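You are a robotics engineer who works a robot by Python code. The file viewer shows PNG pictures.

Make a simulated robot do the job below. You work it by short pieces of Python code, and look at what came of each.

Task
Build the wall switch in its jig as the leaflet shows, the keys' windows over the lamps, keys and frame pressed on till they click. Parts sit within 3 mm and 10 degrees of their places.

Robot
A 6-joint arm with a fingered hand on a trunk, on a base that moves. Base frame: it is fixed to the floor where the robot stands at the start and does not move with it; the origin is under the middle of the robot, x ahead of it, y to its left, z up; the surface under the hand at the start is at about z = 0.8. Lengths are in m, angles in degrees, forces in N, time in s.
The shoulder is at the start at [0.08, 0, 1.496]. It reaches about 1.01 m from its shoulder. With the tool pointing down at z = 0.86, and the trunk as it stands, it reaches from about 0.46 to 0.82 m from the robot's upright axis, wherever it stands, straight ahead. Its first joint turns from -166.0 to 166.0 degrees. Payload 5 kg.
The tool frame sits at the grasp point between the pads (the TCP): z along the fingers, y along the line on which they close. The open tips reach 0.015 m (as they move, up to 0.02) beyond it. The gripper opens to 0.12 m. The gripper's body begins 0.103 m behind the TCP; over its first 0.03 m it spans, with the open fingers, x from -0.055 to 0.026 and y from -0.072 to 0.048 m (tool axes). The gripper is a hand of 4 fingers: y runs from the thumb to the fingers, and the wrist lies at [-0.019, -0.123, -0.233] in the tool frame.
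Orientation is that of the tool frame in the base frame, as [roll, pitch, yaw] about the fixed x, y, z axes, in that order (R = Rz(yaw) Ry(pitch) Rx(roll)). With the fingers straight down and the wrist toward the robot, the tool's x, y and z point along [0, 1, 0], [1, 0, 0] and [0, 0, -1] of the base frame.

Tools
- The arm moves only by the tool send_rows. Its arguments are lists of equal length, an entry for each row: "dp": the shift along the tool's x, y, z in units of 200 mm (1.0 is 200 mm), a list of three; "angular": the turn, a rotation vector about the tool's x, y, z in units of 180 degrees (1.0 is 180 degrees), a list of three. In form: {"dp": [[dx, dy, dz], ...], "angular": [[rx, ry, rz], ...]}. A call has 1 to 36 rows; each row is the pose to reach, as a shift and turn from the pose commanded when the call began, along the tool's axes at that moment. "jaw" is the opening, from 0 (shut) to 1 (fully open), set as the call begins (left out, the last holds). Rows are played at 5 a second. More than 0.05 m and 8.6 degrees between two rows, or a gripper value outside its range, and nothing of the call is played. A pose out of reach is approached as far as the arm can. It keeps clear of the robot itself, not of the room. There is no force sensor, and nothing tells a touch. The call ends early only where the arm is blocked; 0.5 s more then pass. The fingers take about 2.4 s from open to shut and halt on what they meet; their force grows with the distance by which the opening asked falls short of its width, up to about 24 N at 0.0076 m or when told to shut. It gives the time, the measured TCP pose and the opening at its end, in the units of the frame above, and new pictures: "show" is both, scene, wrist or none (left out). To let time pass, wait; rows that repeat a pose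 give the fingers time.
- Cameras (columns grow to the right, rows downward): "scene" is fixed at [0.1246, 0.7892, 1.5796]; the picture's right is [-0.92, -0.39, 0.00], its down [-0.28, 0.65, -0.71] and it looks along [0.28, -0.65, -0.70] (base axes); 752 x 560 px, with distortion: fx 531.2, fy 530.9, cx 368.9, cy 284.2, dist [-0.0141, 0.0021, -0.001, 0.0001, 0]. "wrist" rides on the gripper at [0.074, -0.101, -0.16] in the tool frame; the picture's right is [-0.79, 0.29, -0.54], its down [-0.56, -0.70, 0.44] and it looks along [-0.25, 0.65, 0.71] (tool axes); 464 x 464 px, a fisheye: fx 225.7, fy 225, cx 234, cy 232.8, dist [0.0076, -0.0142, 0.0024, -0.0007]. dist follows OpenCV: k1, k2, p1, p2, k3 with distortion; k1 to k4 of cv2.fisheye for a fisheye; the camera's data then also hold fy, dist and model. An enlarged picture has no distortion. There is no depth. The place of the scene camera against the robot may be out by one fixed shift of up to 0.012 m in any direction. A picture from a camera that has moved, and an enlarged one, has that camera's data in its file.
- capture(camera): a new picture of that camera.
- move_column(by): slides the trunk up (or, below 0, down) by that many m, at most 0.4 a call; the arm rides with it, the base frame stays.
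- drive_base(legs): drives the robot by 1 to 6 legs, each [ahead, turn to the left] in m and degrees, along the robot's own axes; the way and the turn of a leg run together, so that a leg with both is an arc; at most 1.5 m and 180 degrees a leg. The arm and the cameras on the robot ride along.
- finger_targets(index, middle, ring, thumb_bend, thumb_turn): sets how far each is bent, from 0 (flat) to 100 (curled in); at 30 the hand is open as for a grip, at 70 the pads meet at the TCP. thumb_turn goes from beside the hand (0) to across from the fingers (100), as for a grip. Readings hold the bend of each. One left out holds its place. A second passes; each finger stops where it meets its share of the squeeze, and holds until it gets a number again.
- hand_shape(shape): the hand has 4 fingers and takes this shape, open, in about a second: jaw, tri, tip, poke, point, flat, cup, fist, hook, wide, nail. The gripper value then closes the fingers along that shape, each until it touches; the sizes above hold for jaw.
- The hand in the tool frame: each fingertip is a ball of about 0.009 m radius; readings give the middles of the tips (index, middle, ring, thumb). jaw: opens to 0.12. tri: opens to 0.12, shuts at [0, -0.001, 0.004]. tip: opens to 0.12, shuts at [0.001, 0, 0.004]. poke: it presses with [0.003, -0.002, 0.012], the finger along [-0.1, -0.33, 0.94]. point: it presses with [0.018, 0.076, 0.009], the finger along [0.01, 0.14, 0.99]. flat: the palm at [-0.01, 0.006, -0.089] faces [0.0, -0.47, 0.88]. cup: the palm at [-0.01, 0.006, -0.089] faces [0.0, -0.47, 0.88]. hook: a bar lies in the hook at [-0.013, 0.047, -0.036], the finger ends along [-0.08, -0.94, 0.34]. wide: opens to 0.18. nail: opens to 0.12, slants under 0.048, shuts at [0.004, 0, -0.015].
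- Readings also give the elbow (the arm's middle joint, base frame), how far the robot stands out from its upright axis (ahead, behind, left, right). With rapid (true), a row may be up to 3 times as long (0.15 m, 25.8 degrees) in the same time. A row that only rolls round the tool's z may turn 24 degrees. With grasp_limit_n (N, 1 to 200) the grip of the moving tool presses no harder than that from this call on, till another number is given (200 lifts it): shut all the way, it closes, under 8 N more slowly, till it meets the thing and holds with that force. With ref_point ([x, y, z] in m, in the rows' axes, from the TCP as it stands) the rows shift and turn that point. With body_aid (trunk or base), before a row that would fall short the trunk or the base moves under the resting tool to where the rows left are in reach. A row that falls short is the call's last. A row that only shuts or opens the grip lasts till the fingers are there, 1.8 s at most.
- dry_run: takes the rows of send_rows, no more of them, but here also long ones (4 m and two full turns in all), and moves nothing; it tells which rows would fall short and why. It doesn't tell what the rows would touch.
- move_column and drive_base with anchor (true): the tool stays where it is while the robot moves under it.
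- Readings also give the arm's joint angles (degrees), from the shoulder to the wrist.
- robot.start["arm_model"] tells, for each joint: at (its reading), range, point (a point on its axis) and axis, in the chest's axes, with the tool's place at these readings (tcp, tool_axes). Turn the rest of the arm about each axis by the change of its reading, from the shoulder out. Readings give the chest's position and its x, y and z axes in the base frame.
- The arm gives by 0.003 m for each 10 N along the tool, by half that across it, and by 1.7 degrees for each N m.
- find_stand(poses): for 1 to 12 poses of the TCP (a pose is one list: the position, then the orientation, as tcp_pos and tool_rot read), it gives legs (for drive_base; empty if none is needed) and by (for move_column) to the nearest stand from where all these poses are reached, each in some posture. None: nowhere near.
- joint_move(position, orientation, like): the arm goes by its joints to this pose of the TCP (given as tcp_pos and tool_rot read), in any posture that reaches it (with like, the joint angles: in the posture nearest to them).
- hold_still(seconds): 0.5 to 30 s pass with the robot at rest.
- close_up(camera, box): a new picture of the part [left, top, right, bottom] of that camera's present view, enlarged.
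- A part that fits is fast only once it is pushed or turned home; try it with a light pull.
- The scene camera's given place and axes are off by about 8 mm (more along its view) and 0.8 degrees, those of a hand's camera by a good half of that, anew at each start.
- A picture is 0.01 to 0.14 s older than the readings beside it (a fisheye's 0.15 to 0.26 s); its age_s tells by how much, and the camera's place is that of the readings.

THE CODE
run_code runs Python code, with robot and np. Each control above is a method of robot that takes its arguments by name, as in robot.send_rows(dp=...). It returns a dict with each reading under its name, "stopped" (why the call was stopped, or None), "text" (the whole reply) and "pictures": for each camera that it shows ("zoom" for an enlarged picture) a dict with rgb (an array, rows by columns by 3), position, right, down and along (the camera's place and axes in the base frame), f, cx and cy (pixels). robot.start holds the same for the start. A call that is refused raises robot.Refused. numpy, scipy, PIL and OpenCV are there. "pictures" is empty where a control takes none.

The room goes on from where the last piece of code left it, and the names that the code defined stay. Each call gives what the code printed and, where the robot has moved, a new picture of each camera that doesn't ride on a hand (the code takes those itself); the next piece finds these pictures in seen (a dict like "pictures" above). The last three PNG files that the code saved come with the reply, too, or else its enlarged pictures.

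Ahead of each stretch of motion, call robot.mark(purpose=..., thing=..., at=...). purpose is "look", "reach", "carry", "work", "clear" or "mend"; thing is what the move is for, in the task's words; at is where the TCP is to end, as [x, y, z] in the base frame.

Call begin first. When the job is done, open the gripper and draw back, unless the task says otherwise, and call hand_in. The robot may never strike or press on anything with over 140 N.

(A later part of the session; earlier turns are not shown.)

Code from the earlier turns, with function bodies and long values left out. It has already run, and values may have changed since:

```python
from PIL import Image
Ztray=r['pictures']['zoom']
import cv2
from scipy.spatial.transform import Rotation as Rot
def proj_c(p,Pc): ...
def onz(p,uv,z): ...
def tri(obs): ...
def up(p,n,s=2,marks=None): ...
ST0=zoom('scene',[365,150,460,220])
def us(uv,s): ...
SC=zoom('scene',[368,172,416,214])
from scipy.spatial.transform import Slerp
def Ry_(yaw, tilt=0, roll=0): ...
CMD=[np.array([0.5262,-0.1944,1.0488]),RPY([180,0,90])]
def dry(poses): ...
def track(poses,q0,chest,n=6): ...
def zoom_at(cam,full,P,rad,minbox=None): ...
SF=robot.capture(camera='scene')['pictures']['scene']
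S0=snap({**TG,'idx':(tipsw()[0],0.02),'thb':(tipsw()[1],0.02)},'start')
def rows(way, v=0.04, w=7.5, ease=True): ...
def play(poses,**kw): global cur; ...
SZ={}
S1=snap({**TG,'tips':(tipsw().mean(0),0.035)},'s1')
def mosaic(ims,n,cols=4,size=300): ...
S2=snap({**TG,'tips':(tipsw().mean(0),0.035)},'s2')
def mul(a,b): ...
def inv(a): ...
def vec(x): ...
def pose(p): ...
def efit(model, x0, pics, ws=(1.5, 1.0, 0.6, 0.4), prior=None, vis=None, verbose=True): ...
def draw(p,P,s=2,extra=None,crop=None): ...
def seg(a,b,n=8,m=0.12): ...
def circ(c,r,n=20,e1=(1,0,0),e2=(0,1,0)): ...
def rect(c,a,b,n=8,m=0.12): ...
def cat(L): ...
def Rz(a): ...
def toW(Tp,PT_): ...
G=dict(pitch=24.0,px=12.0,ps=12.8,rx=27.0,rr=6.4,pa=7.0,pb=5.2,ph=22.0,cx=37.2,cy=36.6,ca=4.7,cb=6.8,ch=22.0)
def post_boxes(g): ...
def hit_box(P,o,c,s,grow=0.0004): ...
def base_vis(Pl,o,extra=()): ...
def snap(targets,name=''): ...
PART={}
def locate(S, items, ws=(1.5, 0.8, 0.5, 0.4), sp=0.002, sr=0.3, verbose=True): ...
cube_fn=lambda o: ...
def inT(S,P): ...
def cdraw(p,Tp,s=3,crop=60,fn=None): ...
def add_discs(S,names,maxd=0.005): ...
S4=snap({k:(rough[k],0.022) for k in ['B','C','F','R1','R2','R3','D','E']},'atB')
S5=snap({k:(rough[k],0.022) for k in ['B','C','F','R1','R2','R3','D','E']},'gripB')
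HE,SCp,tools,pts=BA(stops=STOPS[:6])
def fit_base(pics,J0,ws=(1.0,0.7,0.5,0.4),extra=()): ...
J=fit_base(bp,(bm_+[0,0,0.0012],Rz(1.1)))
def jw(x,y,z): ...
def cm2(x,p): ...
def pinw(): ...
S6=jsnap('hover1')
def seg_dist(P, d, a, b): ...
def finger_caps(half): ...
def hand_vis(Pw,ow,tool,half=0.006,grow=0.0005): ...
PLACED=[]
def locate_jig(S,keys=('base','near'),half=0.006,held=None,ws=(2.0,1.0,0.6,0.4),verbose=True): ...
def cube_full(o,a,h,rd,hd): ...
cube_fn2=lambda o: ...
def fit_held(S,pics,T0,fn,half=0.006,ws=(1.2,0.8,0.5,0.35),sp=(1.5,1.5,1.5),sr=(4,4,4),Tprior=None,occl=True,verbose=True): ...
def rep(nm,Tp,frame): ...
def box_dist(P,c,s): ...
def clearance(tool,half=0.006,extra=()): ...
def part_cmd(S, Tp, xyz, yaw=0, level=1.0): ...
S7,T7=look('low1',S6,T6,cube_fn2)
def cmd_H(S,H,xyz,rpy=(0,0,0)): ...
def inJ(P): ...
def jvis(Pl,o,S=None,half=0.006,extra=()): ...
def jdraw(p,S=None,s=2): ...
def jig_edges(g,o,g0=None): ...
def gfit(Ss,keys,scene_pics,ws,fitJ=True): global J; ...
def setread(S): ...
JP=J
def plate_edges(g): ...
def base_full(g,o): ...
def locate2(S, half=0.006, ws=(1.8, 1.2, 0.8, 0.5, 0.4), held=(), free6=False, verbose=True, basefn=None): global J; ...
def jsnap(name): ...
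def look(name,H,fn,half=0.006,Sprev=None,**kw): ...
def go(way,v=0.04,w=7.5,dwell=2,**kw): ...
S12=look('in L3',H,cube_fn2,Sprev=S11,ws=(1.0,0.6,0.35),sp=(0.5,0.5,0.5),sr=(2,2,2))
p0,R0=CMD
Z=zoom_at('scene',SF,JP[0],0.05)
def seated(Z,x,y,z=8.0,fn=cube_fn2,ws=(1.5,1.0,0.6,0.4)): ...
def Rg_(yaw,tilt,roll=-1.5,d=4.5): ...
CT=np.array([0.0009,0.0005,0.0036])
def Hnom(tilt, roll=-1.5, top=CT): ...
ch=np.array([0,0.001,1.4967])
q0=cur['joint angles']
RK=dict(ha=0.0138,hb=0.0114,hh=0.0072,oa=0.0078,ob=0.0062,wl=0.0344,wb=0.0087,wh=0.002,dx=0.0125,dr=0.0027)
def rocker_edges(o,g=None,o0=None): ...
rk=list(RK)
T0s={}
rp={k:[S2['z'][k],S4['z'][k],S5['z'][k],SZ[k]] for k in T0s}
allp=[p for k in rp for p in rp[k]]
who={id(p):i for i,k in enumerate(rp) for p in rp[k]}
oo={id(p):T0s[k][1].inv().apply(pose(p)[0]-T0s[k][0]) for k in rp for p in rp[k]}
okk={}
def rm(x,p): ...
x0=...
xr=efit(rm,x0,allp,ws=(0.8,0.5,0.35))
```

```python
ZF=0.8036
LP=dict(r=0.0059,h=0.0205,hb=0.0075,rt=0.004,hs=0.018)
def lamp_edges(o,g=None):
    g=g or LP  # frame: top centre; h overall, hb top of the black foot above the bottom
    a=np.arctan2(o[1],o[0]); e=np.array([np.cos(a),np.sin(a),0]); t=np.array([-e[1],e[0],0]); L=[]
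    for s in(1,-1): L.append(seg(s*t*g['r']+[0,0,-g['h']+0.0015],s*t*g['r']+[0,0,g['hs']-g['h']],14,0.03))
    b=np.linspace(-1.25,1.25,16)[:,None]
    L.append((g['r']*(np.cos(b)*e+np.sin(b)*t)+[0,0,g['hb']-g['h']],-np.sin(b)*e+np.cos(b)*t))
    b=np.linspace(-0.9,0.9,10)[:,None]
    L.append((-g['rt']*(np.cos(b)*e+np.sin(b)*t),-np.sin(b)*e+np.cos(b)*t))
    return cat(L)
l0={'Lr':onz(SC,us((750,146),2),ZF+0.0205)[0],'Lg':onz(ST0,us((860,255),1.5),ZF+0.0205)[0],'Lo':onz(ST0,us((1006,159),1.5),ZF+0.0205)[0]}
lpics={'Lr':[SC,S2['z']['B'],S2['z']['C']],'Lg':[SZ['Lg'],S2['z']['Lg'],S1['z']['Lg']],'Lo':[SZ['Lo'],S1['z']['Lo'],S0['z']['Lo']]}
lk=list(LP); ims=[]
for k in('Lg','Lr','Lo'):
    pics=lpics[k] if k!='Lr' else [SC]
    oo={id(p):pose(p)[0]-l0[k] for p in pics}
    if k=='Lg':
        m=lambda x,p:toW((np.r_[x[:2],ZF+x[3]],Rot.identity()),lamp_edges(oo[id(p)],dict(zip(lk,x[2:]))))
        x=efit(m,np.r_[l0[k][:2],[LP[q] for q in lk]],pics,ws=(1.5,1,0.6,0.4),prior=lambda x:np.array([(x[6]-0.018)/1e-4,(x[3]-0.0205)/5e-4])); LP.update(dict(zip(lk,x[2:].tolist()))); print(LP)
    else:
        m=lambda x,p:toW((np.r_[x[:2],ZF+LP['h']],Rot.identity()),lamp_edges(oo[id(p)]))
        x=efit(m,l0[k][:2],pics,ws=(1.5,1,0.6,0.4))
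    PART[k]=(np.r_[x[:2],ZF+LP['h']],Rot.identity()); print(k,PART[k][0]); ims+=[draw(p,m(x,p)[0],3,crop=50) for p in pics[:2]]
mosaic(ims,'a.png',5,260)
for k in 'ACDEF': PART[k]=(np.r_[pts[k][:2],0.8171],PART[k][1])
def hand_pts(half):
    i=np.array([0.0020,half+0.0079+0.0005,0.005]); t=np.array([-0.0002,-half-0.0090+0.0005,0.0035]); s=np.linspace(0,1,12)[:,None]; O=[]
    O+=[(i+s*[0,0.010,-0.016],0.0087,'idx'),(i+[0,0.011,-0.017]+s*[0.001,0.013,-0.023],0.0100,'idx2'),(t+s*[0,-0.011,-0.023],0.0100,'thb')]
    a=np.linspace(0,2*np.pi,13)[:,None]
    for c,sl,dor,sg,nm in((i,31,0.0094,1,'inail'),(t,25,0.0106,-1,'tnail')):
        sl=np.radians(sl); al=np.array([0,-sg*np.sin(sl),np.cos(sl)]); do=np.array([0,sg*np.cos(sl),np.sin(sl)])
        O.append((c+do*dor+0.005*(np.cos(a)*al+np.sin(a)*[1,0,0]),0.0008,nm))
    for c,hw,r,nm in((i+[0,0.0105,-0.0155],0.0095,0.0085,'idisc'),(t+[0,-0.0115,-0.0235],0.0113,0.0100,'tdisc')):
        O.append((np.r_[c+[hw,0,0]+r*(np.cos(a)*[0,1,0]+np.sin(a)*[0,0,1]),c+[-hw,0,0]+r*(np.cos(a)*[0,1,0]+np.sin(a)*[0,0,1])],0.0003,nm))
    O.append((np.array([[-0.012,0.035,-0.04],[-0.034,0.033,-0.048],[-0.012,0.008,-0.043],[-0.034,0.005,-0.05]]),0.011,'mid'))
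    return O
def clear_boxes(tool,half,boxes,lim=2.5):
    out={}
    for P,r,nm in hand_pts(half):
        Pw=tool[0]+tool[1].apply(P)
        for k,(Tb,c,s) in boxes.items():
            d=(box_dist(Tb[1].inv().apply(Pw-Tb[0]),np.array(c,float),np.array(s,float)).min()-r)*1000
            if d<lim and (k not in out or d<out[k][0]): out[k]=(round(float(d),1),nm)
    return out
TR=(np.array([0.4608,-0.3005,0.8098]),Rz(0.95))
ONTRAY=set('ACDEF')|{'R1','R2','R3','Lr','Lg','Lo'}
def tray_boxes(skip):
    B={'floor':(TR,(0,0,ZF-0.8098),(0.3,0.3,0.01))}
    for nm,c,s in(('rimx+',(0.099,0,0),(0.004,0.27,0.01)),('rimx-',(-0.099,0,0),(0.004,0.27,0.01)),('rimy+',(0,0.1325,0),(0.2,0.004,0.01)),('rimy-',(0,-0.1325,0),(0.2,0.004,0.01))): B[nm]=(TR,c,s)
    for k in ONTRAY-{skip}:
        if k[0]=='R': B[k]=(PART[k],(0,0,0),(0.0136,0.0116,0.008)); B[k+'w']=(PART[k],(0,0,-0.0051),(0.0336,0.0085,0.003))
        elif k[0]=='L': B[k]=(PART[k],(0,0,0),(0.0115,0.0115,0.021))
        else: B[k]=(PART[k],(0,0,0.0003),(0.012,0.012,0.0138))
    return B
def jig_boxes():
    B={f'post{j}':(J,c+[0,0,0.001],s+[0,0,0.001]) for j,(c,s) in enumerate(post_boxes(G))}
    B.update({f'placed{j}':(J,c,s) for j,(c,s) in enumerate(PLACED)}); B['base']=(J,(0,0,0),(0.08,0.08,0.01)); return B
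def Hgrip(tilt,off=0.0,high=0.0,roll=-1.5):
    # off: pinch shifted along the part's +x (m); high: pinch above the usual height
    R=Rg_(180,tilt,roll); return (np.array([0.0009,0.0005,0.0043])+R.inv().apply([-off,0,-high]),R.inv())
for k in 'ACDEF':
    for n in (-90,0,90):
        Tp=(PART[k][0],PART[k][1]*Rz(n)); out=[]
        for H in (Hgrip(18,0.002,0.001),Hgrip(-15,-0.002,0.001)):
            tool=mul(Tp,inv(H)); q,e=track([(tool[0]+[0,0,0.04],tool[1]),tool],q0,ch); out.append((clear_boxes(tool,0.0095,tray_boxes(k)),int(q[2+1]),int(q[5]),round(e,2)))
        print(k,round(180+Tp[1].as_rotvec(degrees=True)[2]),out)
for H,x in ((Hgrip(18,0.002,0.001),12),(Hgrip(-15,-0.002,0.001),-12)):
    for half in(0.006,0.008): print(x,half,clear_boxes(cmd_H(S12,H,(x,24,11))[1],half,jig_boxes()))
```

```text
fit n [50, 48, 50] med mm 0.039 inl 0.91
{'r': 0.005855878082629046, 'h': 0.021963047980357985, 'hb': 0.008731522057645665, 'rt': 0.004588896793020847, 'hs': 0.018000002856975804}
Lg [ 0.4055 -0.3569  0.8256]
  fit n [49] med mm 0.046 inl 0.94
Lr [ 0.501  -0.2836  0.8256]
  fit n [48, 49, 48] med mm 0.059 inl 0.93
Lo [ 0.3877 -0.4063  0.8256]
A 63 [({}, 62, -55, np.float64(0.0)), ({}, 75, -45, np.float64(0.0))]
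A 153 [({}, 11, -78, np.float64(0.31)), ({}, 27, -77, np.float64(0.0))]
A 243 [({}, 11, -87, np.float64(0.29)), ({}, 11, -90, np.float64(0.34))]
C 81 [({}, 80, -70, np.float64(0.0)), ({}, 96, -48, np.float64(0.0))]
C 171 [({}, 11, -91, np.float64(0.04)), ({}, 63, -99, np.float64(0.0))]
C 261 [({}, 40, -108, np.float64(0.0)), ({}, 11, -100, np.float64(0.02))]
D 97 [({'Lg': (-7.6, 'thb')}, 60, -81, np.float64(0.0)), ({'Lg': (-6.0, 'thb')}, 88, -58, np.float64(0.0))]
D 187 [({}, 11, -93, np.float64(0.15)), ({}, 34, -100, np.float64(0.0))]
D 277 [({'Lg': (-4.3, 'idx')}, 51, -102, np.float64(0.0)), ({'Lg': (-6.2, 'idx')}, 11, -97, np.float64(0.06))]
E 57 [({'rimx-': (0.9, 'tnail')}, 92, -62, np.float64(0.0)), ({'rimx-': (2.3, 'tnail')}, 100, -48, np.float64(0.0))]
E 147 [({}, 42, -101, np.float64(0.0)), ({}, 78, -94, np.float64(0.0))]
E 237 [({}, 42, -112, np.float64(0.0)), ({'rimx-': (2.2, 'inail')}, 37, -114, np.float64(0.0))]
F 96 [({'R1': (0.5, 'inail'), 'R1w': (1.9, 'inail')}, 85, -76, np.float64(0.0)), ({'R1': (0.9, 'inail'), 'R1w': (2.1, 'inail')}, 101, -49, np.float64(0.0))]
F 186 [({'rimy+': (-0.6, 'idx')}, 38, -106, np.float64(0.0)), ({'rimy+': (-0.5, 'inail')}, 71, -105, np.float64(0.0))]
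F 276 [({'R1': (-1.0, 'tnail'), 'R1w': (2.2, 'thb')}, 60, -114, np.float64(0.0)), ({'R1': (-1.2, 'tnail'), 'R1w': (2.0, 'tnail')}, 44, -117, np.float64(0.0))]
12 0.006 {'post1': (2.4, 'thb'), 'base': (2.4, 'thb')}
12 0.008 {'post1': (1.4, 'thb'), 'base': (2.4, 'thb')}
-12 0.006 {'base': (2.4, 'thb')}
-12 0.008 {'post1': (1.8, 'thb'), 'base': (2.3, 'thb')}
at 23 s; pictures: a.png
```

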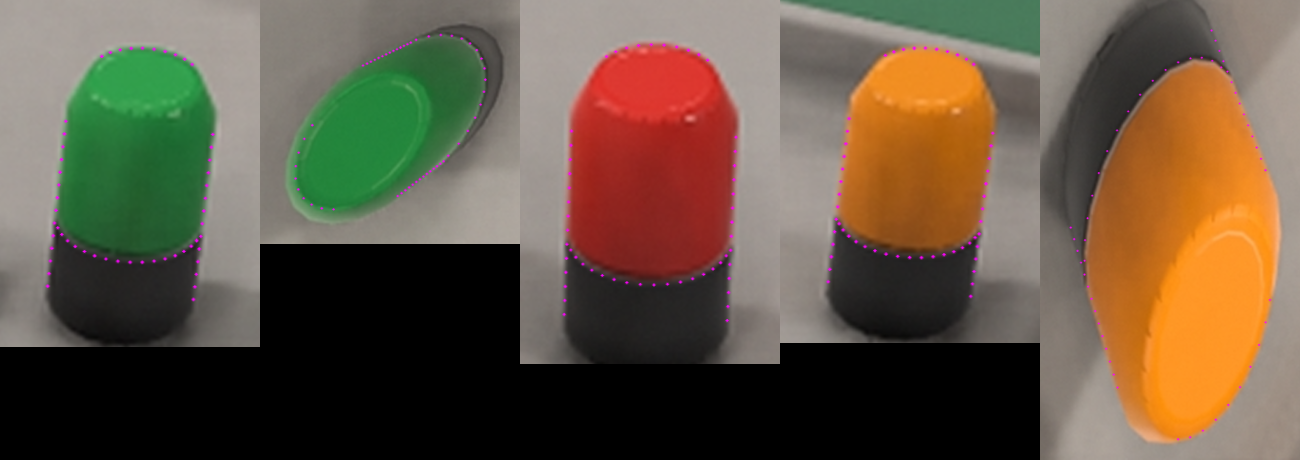

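```python
def arc(p1,R1,up0=0.03,up1=0.035,zt=None,vmax=0.042,v0=0.010,v1=0.005,wmax=7.0,start=None,d0=(0,0,1),d1=(0,0,1)):
    # rise, cross and sink on one rounded path; the turn happens aloft
    p0,R0=start or CMD; p0=np.array(p0);p1=np.array(p1,float)
    a=p0+np.array(d0)*up0; b=p1+np.array(d1)*up1; zt=zt or max(a[2],b[2])+0.012
    A=np.r_[a[:2],max(zt,a[2])];B=np.r_[b[:2],max(zt,b[2])]; D=np.linalg.norm(B-A); u=(B-A)/max(D,1e-9); r=min(0.06,D/2)
    t=np.linspace(0,1,30)[:,None]; bez=lambda x,y,z:(1-t)**2*x+2*t*(1-t)*y+t*t*z
    segs=[p0+(a-p0)*t,bez(a,A,A+u*r),A+u*r+(B-A-2*u*r)*t,bez(B-u*r,B,b),b+(p1-b)*t]; P=np.concatenate(segs)
    s=np.r_[0,np.cumsum(np.linalg.norm(np.diff(P,axis=0),axis=1))]+np.arange(len(P))*1e-9; L=s[-1]; s0,s1=s[30],s[119]
    ang=np.degrees((R0.inv()*R1).magnitude()); sl=Slerp([0,1],Rot.concatenate([R0,R1])); vm=min(vmax,wmax/max(ang,1e-6)*(s1-s0))
    fr=lambda x:float(np.clip((x-s0)/(s1-s0),0,1))
    out=[];x=0
    while x<L-1e-6:
        v=min(np.sqrt(v0**2+2*0.009*x),max(v1,np.sqrt(v1**2+2*0.006*(L-x))-0.006),vmax)
        if fr(x+v)-fr(x)>0 and (fr(x+v)-fr(x))*ang>wmax: v=min(v,max(vm,(s0-x)+vm*0.9 if x<s0 else vm))
        x=L if L-x-v<0.002 else x+v
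        out.append((np.array([np.interp(x,s,P[:,i]) for i in range(3)]),sl(fr(x))))
    return out
OFFT=np.array([-0.0010,0.0008,0.0])
def reach(k,n,H,jaw,thing,pre=(),**kw):
    Tp=(PART[k][0],PART[k][1]*Rz(n)); tool=mul(Tp,inv(H)); p=tool[0]-OFFT
    P=list(pre)+arc(p,tool[1],start=pre[-1] if pre else None,**kw); P+=[P[-1]]*2
    d=dry(P); assert d.startswith('every row'),d
    robot.mark(purpose='reach',thing=thing,at=p.round(4).tolist()); print(len(P),'rows')
    return play(P,jaw=jaw)
def fn_of(k): return cube_fn2 if k in 'ABCDEF' else (rocker_edges if k[0]=='R' else lamp_edges)
def tlook(k,n,H,half=0.0095):
    others=sorted([q for q in ONTRAY if q!=k],key=lambda q:np.linalg.norm(PART[q][0]-PART[k][0]))[:6]
    S=snap({q:(PART[q][0],0.022) for q in [k]+others},'at '+k); setread(S); S['est']=S['est0']=(S['read'][0]+[-0.0003,0.0003,0],S['read'][1])
    S['scene']['part']=zoom_at('scene',SF,PART[k][0],0.04)
    def vis(q): return lambda Pl,o:hand_vis(PART[q][0]+PART[q][1].apply(Pl),PART[q][0]+PART[q][1].apply(o),S['est'],half,0.001)
    its=[(S['z'][q],PART[q],fn_of(q),vis(q)) for q in S['z']]
    locate(S,its,ws=(2.5,1.5,0.8,0.5,0.4),sp=0.0015,sr=0.12)
    Tp=(PART[k][0],PART[k][1]*Rz(n)); tool=mul(Tp,inv(H)); d=tool[0]-S['est'][0]; print('to go mm',(d*1000).round(2),'deg',np.degrees((tool[1]*S['est'][1].inv()).as_rotvec()).round(2))
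    mosaic([cdraw(S['z'][k],PART[k],2,130,fn_of(k)),cdraw(S['scene']['part'],PART[k],2,200,fn_of(k))],'a.png',2,480); S['d']=d; return S
Hf=Hgrip(18,0.002,0.001)
r=reach('C',-90,Hf,0.165,'second terminal',up0=0.002)
St=tlook('C',-90,Hf)
```

```text
22 rows
t 27.7 tcp [ 0.4563 -0.2844  0.8211] rot [-180.0, -18.3, 75.9] err mm [-0.7  1.1 -0.8] deg [ 0.24 -0.03 -0.22] gap 0.0171 tips [[0.0013, 0.0189, 0.0049], [0.0001, -0.0189, 0.0044]] stopped None
numpy/_core/fromnumeric.py:3860: RuntimeWarning: Mean of empty slice.
  return _methods._mean(a, axis=axis, dtype=dtype,
numpy/_core/_methods.py:144: RuntimeWarning: invalid value encountered in scalar divide
  ret = ret.dtype.type(ret / rcount)
Traceback (most recent call last):
  File "code48", line 38, in <module>
    St=tlook('C',-90,Hf)
  File "code48", line 33, in tlook
    locate(S,its,ws=(2.5,1.5,0.8,0.5,0.4),sp=0.0015,sr=0.12)
    ~~~~~~^^^^^^^^^^^^^^^^^^^^^^^^^^^^^^^^^^^^^^^^^^^^^^^^^^
  File "code26", line 41, in locate
    x=efit(m,np.zeros(6),pics,ws=ws,prior=pr,verbose=verbose); S['est']=mul(t0,vec(x))
  File "code21", line 34, in efit
    m,ok,g=edge_search(p,uv,n,max(2,round(w*sc)))
                                    ~~~~~^^^^^^
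ValueError: cannot convert float NaN to integer
at 28 s; pictures: scene, 252_zoom.png, 253_zoom.png, 254_zoom.png
```

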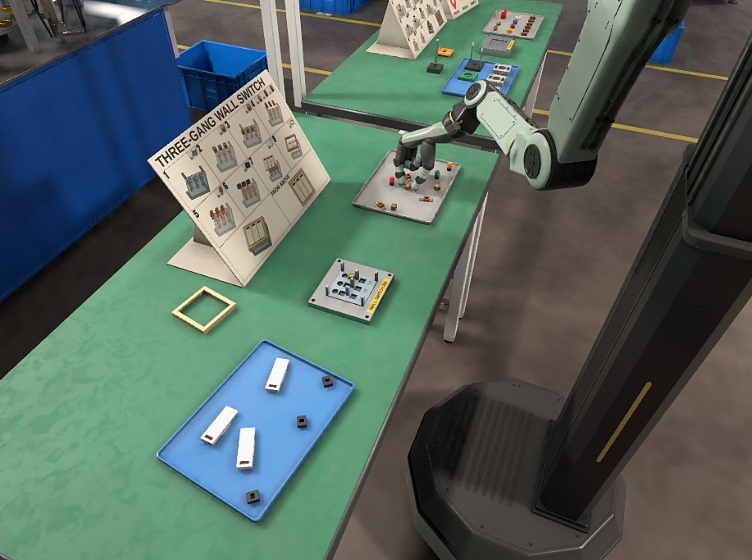

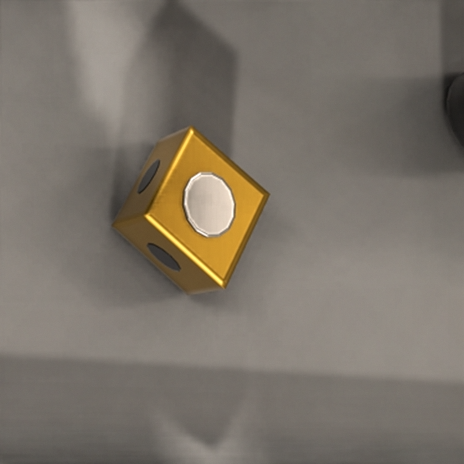

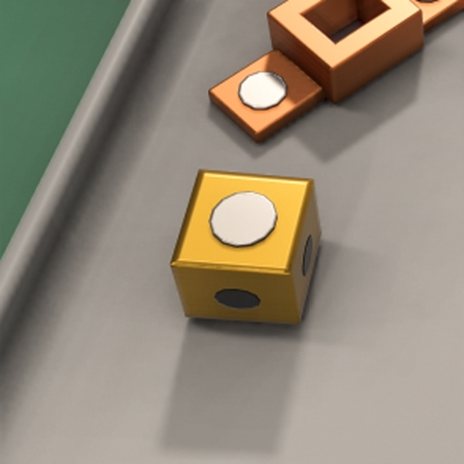

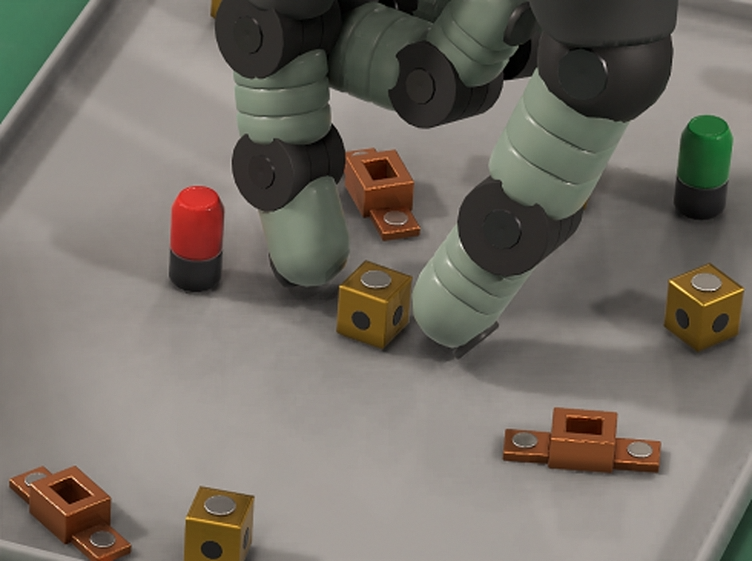

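```python
def tlook(k,n,H,half=0.0095):
    others=sorted([q for q in ONTRAY if q!=k],key=lambda q:np.linalg.norm(PART[q][0]-PART[k][0]))[:6]
    S=snap({q:(PART[q][0],0.022) for q in [k]+others},'at '+k); setread(S); S['est']=S['est0']=(S['read'][0]+[-0.0003,0.0003,0],S['read'][1])
    S['scene']['part']=zoom_at('scene',SF,PART[k][0],0.04)
    def vis(q): return lambda Pl,o:hand_vis(PART[q][0]+PART[q][1].apply(Pl),PART[q][0]+PART[q][1].apply(o),S['est'],half,0.001)
    its=[]
    for q in S['z']:
        o=PART[q][1].inv().apply(pose(S['z'][q])[0]-PART[q][0]); v=vis(q)(fn_of(q)(o)[0],o)
        if v.mean()>(0.9 if q!=k else 0.2): its.append((S['z'][q],PART[q],fn_of(q),vis(q)))
    locate(S,its,ws=(2.5,1.5,0.8,0.5,0.4),sp=0.0015,sr=0.12)
    Tp=(PART[k][0],PART[k][1]*Rz(n)); tool=mul(Tp,inv(H)); d=tool[0]-S['est'][0]; print('to go mm',(d*1000).round(2),'deg',np.degrees((tool[1]*S['est'][1].inv()).as_rotvec()).round(2))
    mosaic([cdraw(S['z'][k],PART[k],2,130,fn_of(k)),cdraw(S['scene']['part'],PART[k],2,200,fn_of(k))],'a.png',2,480); S['d']=d; return S
St=tlook('C',-90,Hf)
```

```text
fit n [72, 120, 143, 151] med mm 0.059 inl 0.9
  est [ 0.4562 -0.2849  0.8226] vs cmd [-0.76  0.67  0.73] [ 0.29 -0.12 -0.11] vs est0 [ 0.13 -1.75  0.76]
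to go mm [-0.24  0.13 -0.73] deg [-0.29  0.12  0.11]
at 28 s; pictures: a.png
```

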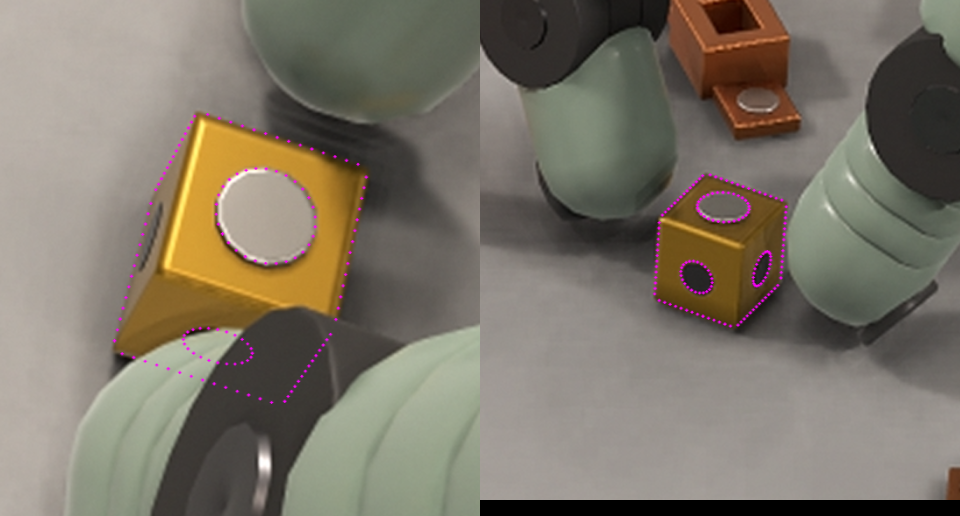

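```python
def grip(St,k,n,force=5,half=0.006,thing=''):
    r=play([(CMD[0]+St['d'],CMD[1])],jaw=0.0,grasp_limit_n=force)
    others=sorted([q for q in ONTRAY if q!=k],key=lambda q:np.linalg.norm(PART[q][0]-PART[k][0]))[:6]
    S=snap({q:(PART[q][0],0.022) for q in [k]+others},'grip '+k); setread(S); S['est']=S['est0']=(St['est'][0]+St['d'],St['est'][1])
    S['scene']['part']=zoom_at('scene',SF,PART[k][0],0.04); its=[]
    for q in S['z']:
        if q==k: continue
        o=pose(S['z'][q])[0]; Pw=toW(PART[q],fn_of(q)(PART[q][1].inv().apply(o-PART[q][0])))[0]
        if hand_vis(Pw,o,S['est'],half,0.002).all(): its.append((S['z'][q],PART[q],fn_of(q),None))
    if len(its)>=2: locate(S,its,ws=(1.5,0.8,0.5,0.4),sp=0.0007,sr=0.1)
    T0=(PART[k][0],PART[k][1]*Rz(n))
    Tp=fit_held(S,[S['z'][k],S['scene']['part']],T0,fn_of(k),half,occl=False,ws=(1.5,1.0,0.6,0.35)); rep('moved',Tp,T0); rep('in tool',Tp,S['est']); mosaic(fit_held.ims,'a.png',2,480)
    S['H']=mul(inv(S['est']),Tp); ONTRAY.discard(k); return S
Sg=grip(St,'C',-90)
```

```text
t 28.8 tcp [ 0.4554 -0.2851  0.822 ] rot [-180.0, -18.3, 75.9] err mm [-1.3  0.3  0.8] deg [ 0.24 -0.03 -0.22] gap 0.0071 tips [[0.0022, 0.0146, 0.0057], [-0.0005, -0.0131, 0.0033]] stopped None
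  fit n [116, 144, 153] med mm 0.058 inl 0.88
  est [ 0.4562 -0.285   0.8208] vs cmd [-0.54  0.39 -0.34] [ 0.4   0.16 -0.11] vs est0 [ 0.22 -0.28 -1.07]
  fit n [40, 106] med mm 0.059 inl 0.87
moved [0.59 1.24 0.21] [-2.4 -1.4  1.4]
in tool [2.61 1.35 4.59] [175.7  19.8 173.3]
at 29 s; pictures: scene, a.png
```

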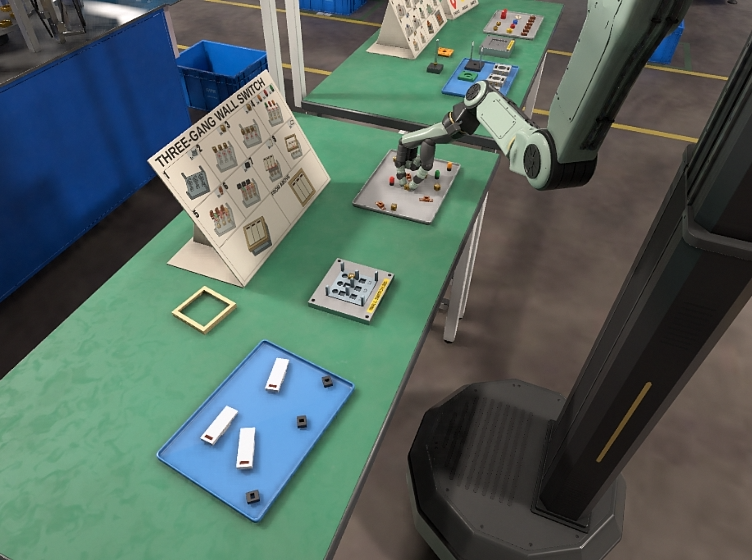

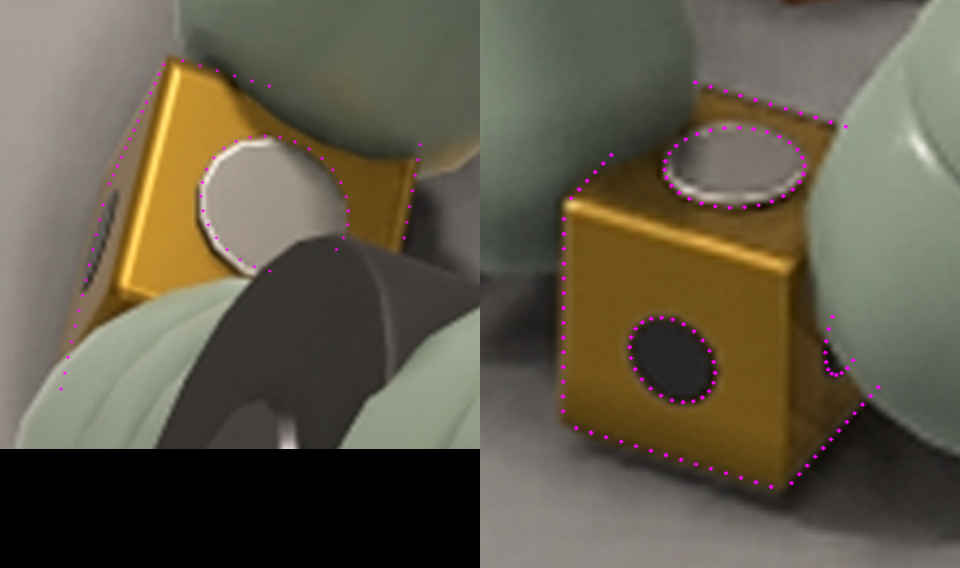

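```python
OFFC=np.array([-0.0024,0.0002,0.0004])
def tool_at(H,xyz,rpy=(0,0,0)): return mul((jw(*xyz),J[1]*Rot.from_euler('xyz',rpy,degrees=True)),inv(H))
def carry(H,xyz,thing,final,off=None,**kw):
    tool=tool_at(H,xyz); off=OFFC if off is None else off; p=tool[0]-off
    kw={**dict(up0=0.025,up1=0.02,v0=0.007,v1=0.005),**kw}
    P=arc(p,tool[1],**kw); P+=[P[-1]]*2
    d=dry(P); assert d.startswith('every row'),d
    robot.mark(purpose='carry',thing=thing,at=(tool_at(H,final)[0]-off).round(4).tolist()); print(len(P),'rows')
    return play(P)
r=carry(Sg['H'],(13,24,26),'second terminal',(12,24,11))
Sh=look('hover f1',Sg['H'],cube_fn2,ws=(1.8,1.2,0.6,0.35))
print(clear_boxes(tool_at(Sh['H'],(12,24,11)),0.006,jig_boxes()))
```

```text
23 rows
t 33.6 tcp [0.4552 0.1234 0.845 ] rot [177.7, -19.8, 175.9] err mm [0.  1.8 0.6] deg [ 0.19 -0.13 -0.07] gap 0.0055 tips [[0.0022, 0.0146, 0.0057], [0.0003, -0.0129, 0.0048]] stopped None
  fit n [182, 104, 300, 64, 170, 164] med mm 0.047 inl 0.94
  vs cmd [-2.42 -0.07  0.34] [ 0.03 -0.2   0.04] vs read [-2.11 -2.06 -0.38] [-0.17 -0.13  0.04]
  base in jig [-0.2   0.14 -0.1 ] [-0.  -0.   0.3]
  fit n [40, 80] med mm 0.055 inl 0.84
in tool [2.43 0.8  5.3 ] [174.5  18.6 174.5]
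in base [12.8  23.21 25.21] [-1.6  0.8 -1. ]
{'post1': (1.8, 'thb'), 'base': (0.8, 'tnail')}
at 34 s; pictures: scene, a.png
```

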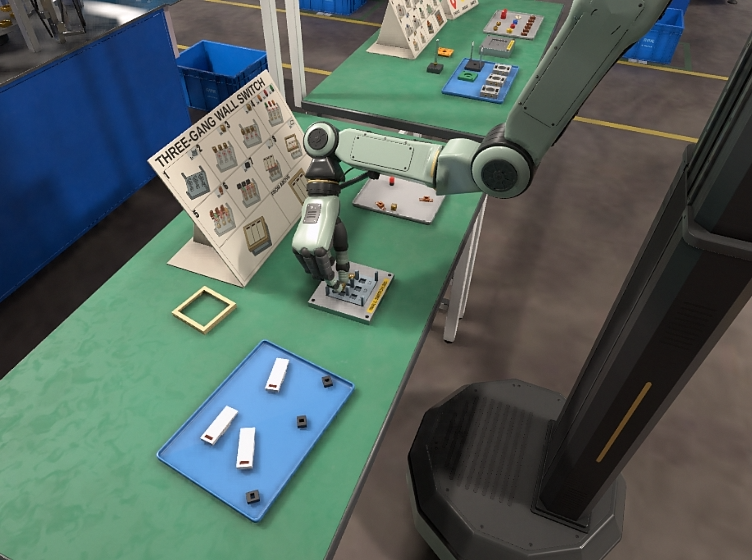

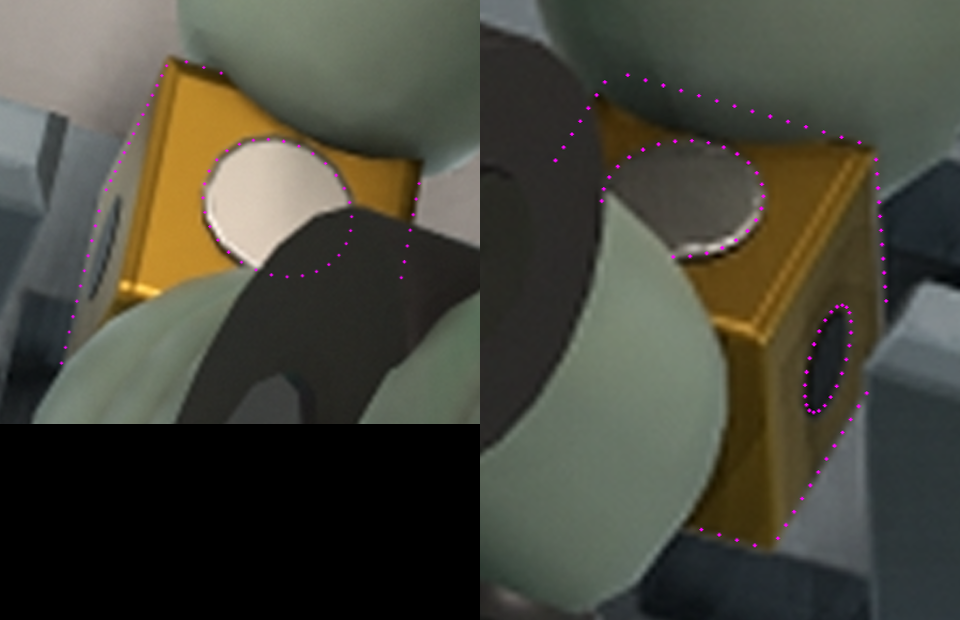

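```python
def lower(S,pts_,v=0.003,rpy=(0,0,0),**kw):
    return go([cmd_H(S,S['H'],p,rpy)[0] for p in pts_],v=v,**kw)
r=lower(Sh,[(12,24,21),(12,24,15),(12,24,12.2)],v=[0.004,0.003,0.0015])
Sl=look('in f1',Sh['H'],cube_fn2,Sprev=Sh,ws=(1.0,0.6,0.35),sp=(0.5,0.5,0.5),sr=(2,2,2))
```

```text
t 35.4 tcp [0.4531 0.1221 0.8323] rot [176.3, -19.0, 177.5] err mm [-1.2 -0.2  0.8] deg [-0.17 -0.22  0.09] gap 0.0064 tips [[0.002, 0.0133, 0.0045], [0.001, -0.0133, 0.0037]] stopped None
  fit n [168, 99, 286, 69, 152, 136] med mm 0.048 inl 0.92
  vs cmd [-2.26 -0.89  1.36] [-0.29 -0.42 -0.07] vs read [-1.22 -1.09  0.63] [-0.13 -0.19 -0.07]
  base in jig [-0.2   0.13 -0.09] [-0.  -0.   0.3]
  fit n [48, 51] med mm 0.05 inl 0.94
in tool [2.75 0.7  5.3 ] [176.   17.8 175. ]
in base [11.85 23.08 13.29] [ 1.   0.7 -0.6]
at 35 s; pictures: scene, a.png
```

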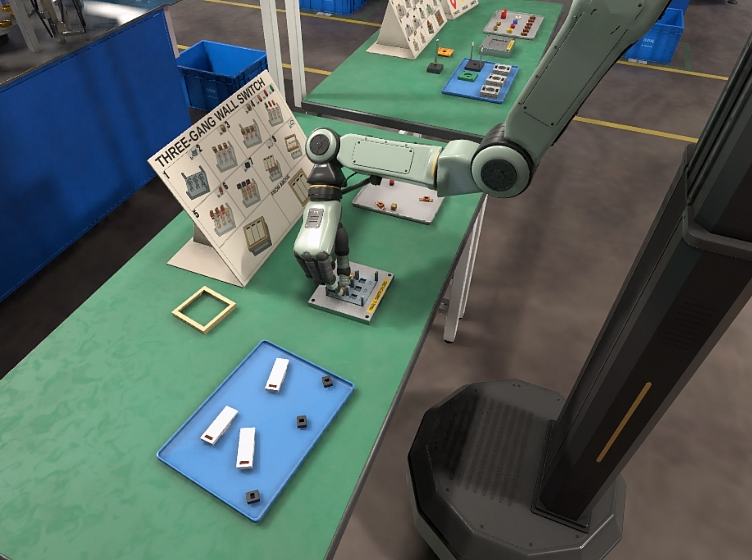

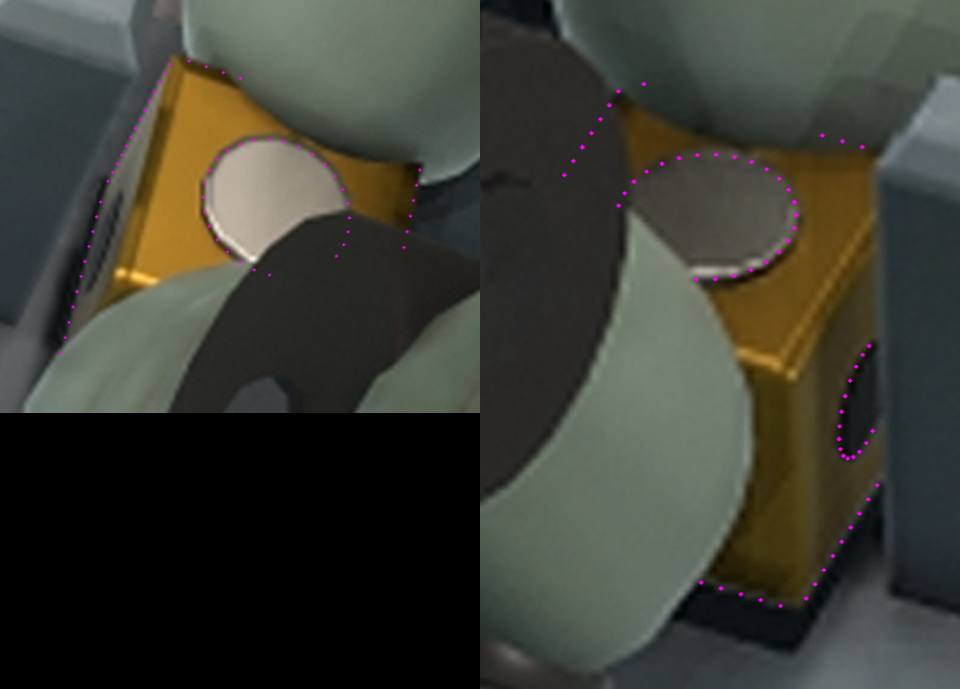

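```python
r=lower(Sl,[(12,24,13.3),(12,24,11.8)],v=0.0015,rpy=(0.5,0.5,-0.3))
Sl2=look('in f1b',Sl['H'],cube_fn2,Sprev=Sl,ws=(1.0,0.6,0.35),sp=(0.5,0.5,0.5),sr=(2,2,2))
```

```text
t 36.7 tcp [0.4542 0.1233 0.8312] rot [176.6, -18.9, 177.7] err mm [-0.2  0.   1.2] deg [ 0.03 -0.12  0.13] gap 0.0095 tips [[0.002, 0.0133, 0.0045], [0.001, -0.0133, 0.0037]] stopped None
  fit n [169, 105, 291, 69, 157, 143] med mm 0.048 inl 0.92
  vs cmd [-2.07 -0.85  2.62] [-0.01 -0.3  -0.16] vs read [-1.83 -1.21  0.41] [ 0.01 -0.19 -0.28]
  base in jig [-0.22  0.15 -0.06] [-0.  -0.   0.3]
  fit n [53, 53] med mm 0.037 inl 0.96
in tool [2.92 0.6  4.89] [179.4  17.3 177.3]
in base [12.16 23.93 13.48] [ 3.4  1.3 -2.5]
at 37 s; pictures: scene, a.png
```

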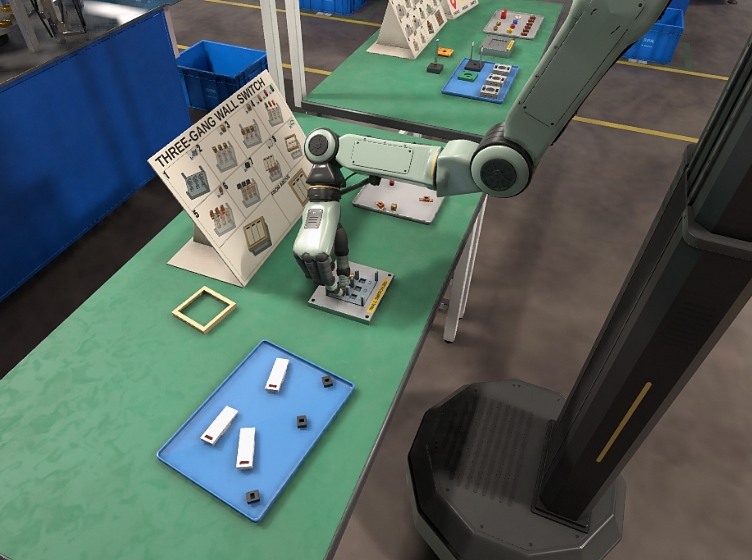

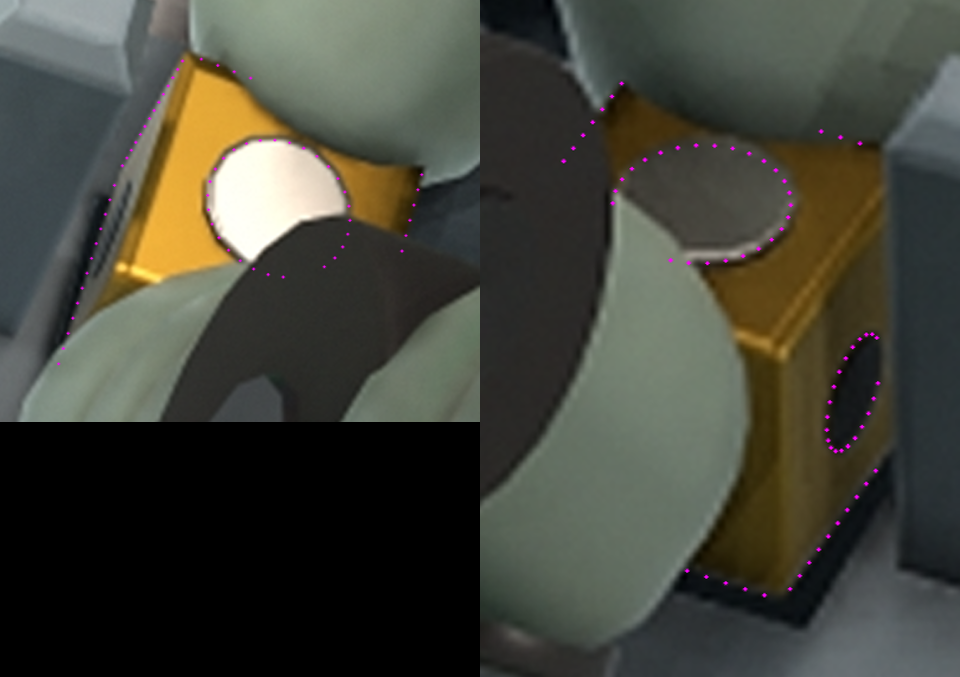

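```python
up(Sl2['scene']['part'],'a.png',1.7); up(Sl2['z']['part'],'b.png',2); up(Sl2['z']['base'],'c.png',2)
print(clear_boxes(Sl2['est'],0.006,jig_boxes(),8))
```

```text
{'post0': (6.8, 'idx'), 'base': (3.0, 'tnail'), 'post3': (7.0, 'idisc'), 'post1': (2.4, 'thb')}
at 37 s; pictures: a.png, b.png, c.png
```

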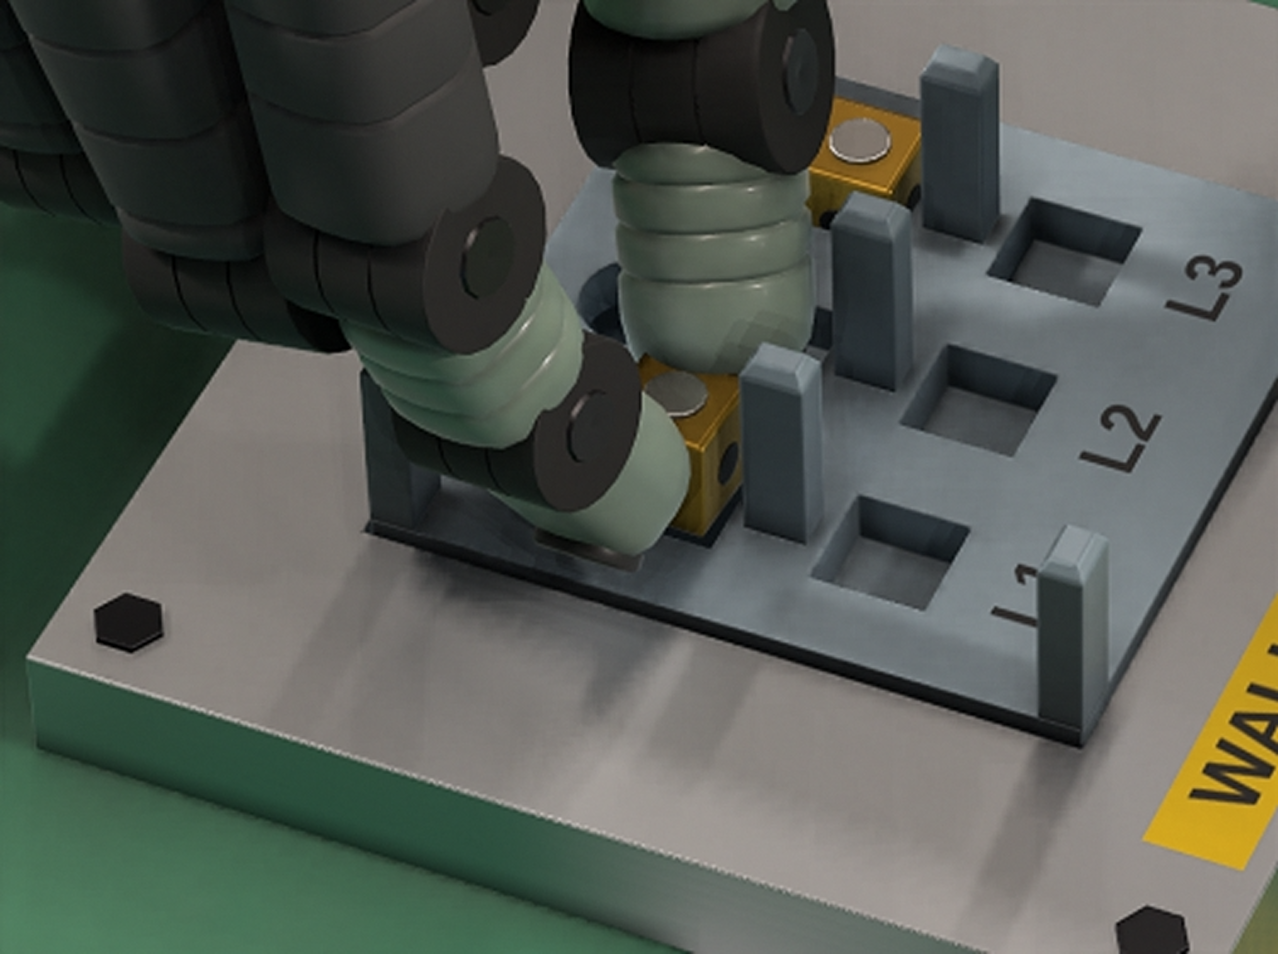

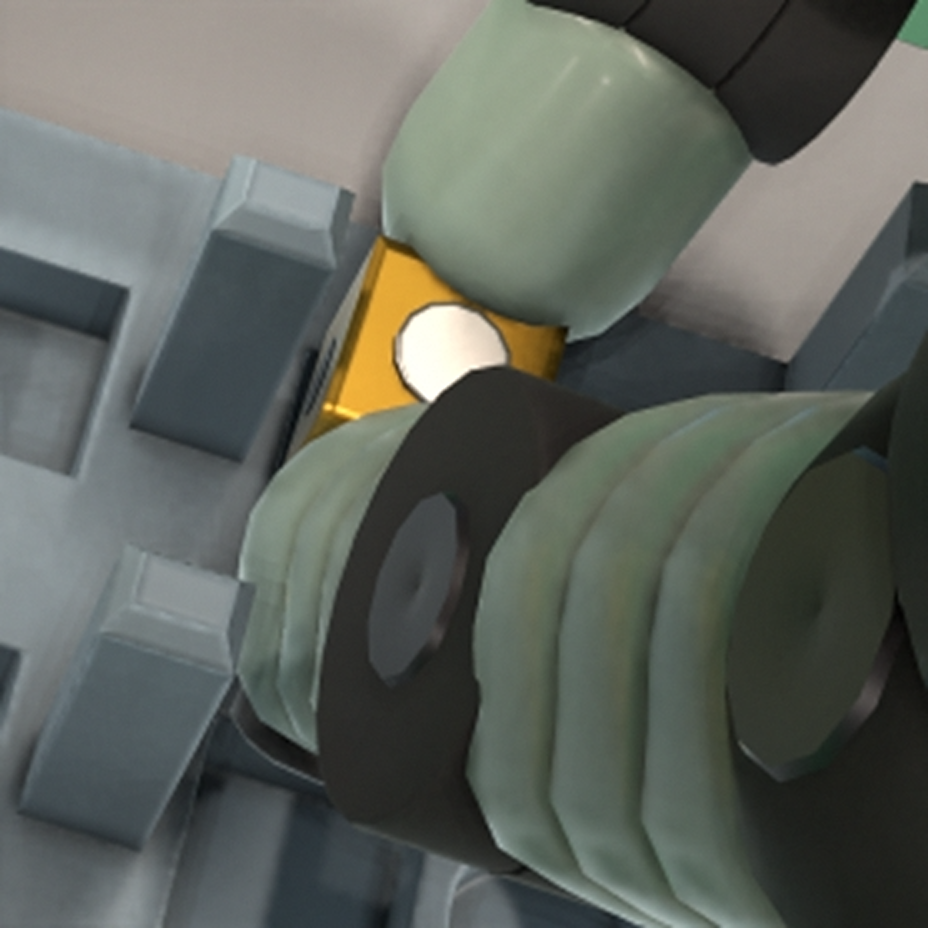

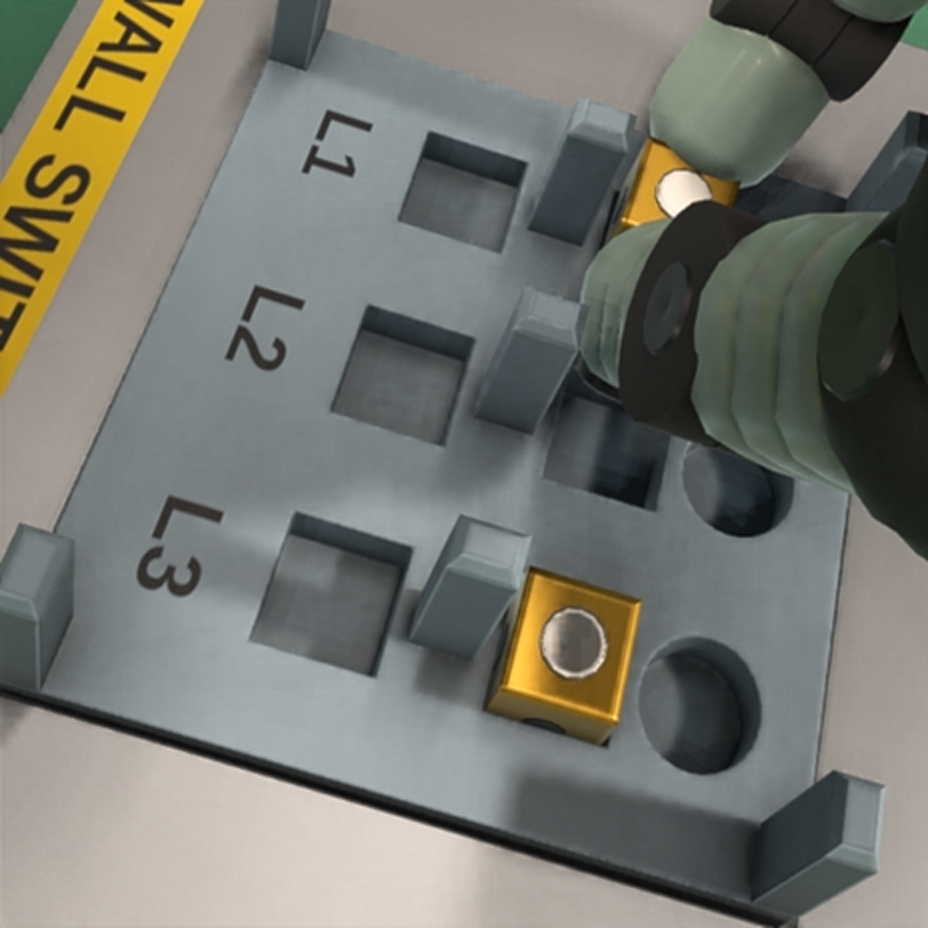

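```python
def toolview(p,half=0.026,n=800):
    c=mul(inv(HE),(np.array([0.001,0,0.002]),Rot.identity()))[0]; z=c/np.linalg.norm(c); x=np.cross([0,1,0],z); x/=np.linalg.norm(x); y=np.cross(z,x)
    a=np.linspace(-half,half,n); X,Y=np.meshgrid(a,a); P=c+X.ravel()[:,None]*x+Y.ravel()[:,None]*y
    m=proj_c(p,P).reshape(n,n,2).astype(np.float32); return cv2.remap(p['rgb'],m[...,0],m[...,1],cv2.INTER_CUBIC)
def overlay(a,b):
    A,B=toolview(a),toolview(b); e=cv2.Canny(cv2.GaussianBlur(A,(0,0),1.5),12,30); B=B.copy(); B[e>0]=(255,0,255); return B
Image.fromarray(overlay(Sh['z']['part'],Sl2['z']['part'])).save('a.png'); Image.fromarray(overlay(Sh['z']['part'],Sl['z']['part'])).save('b.png'); Image.fromarray(overlay(S6['z']['part'],S7['z']['part'])).save('c.png')
```

```text
at 37 s; pictures: a.png, b.png, c.png
```

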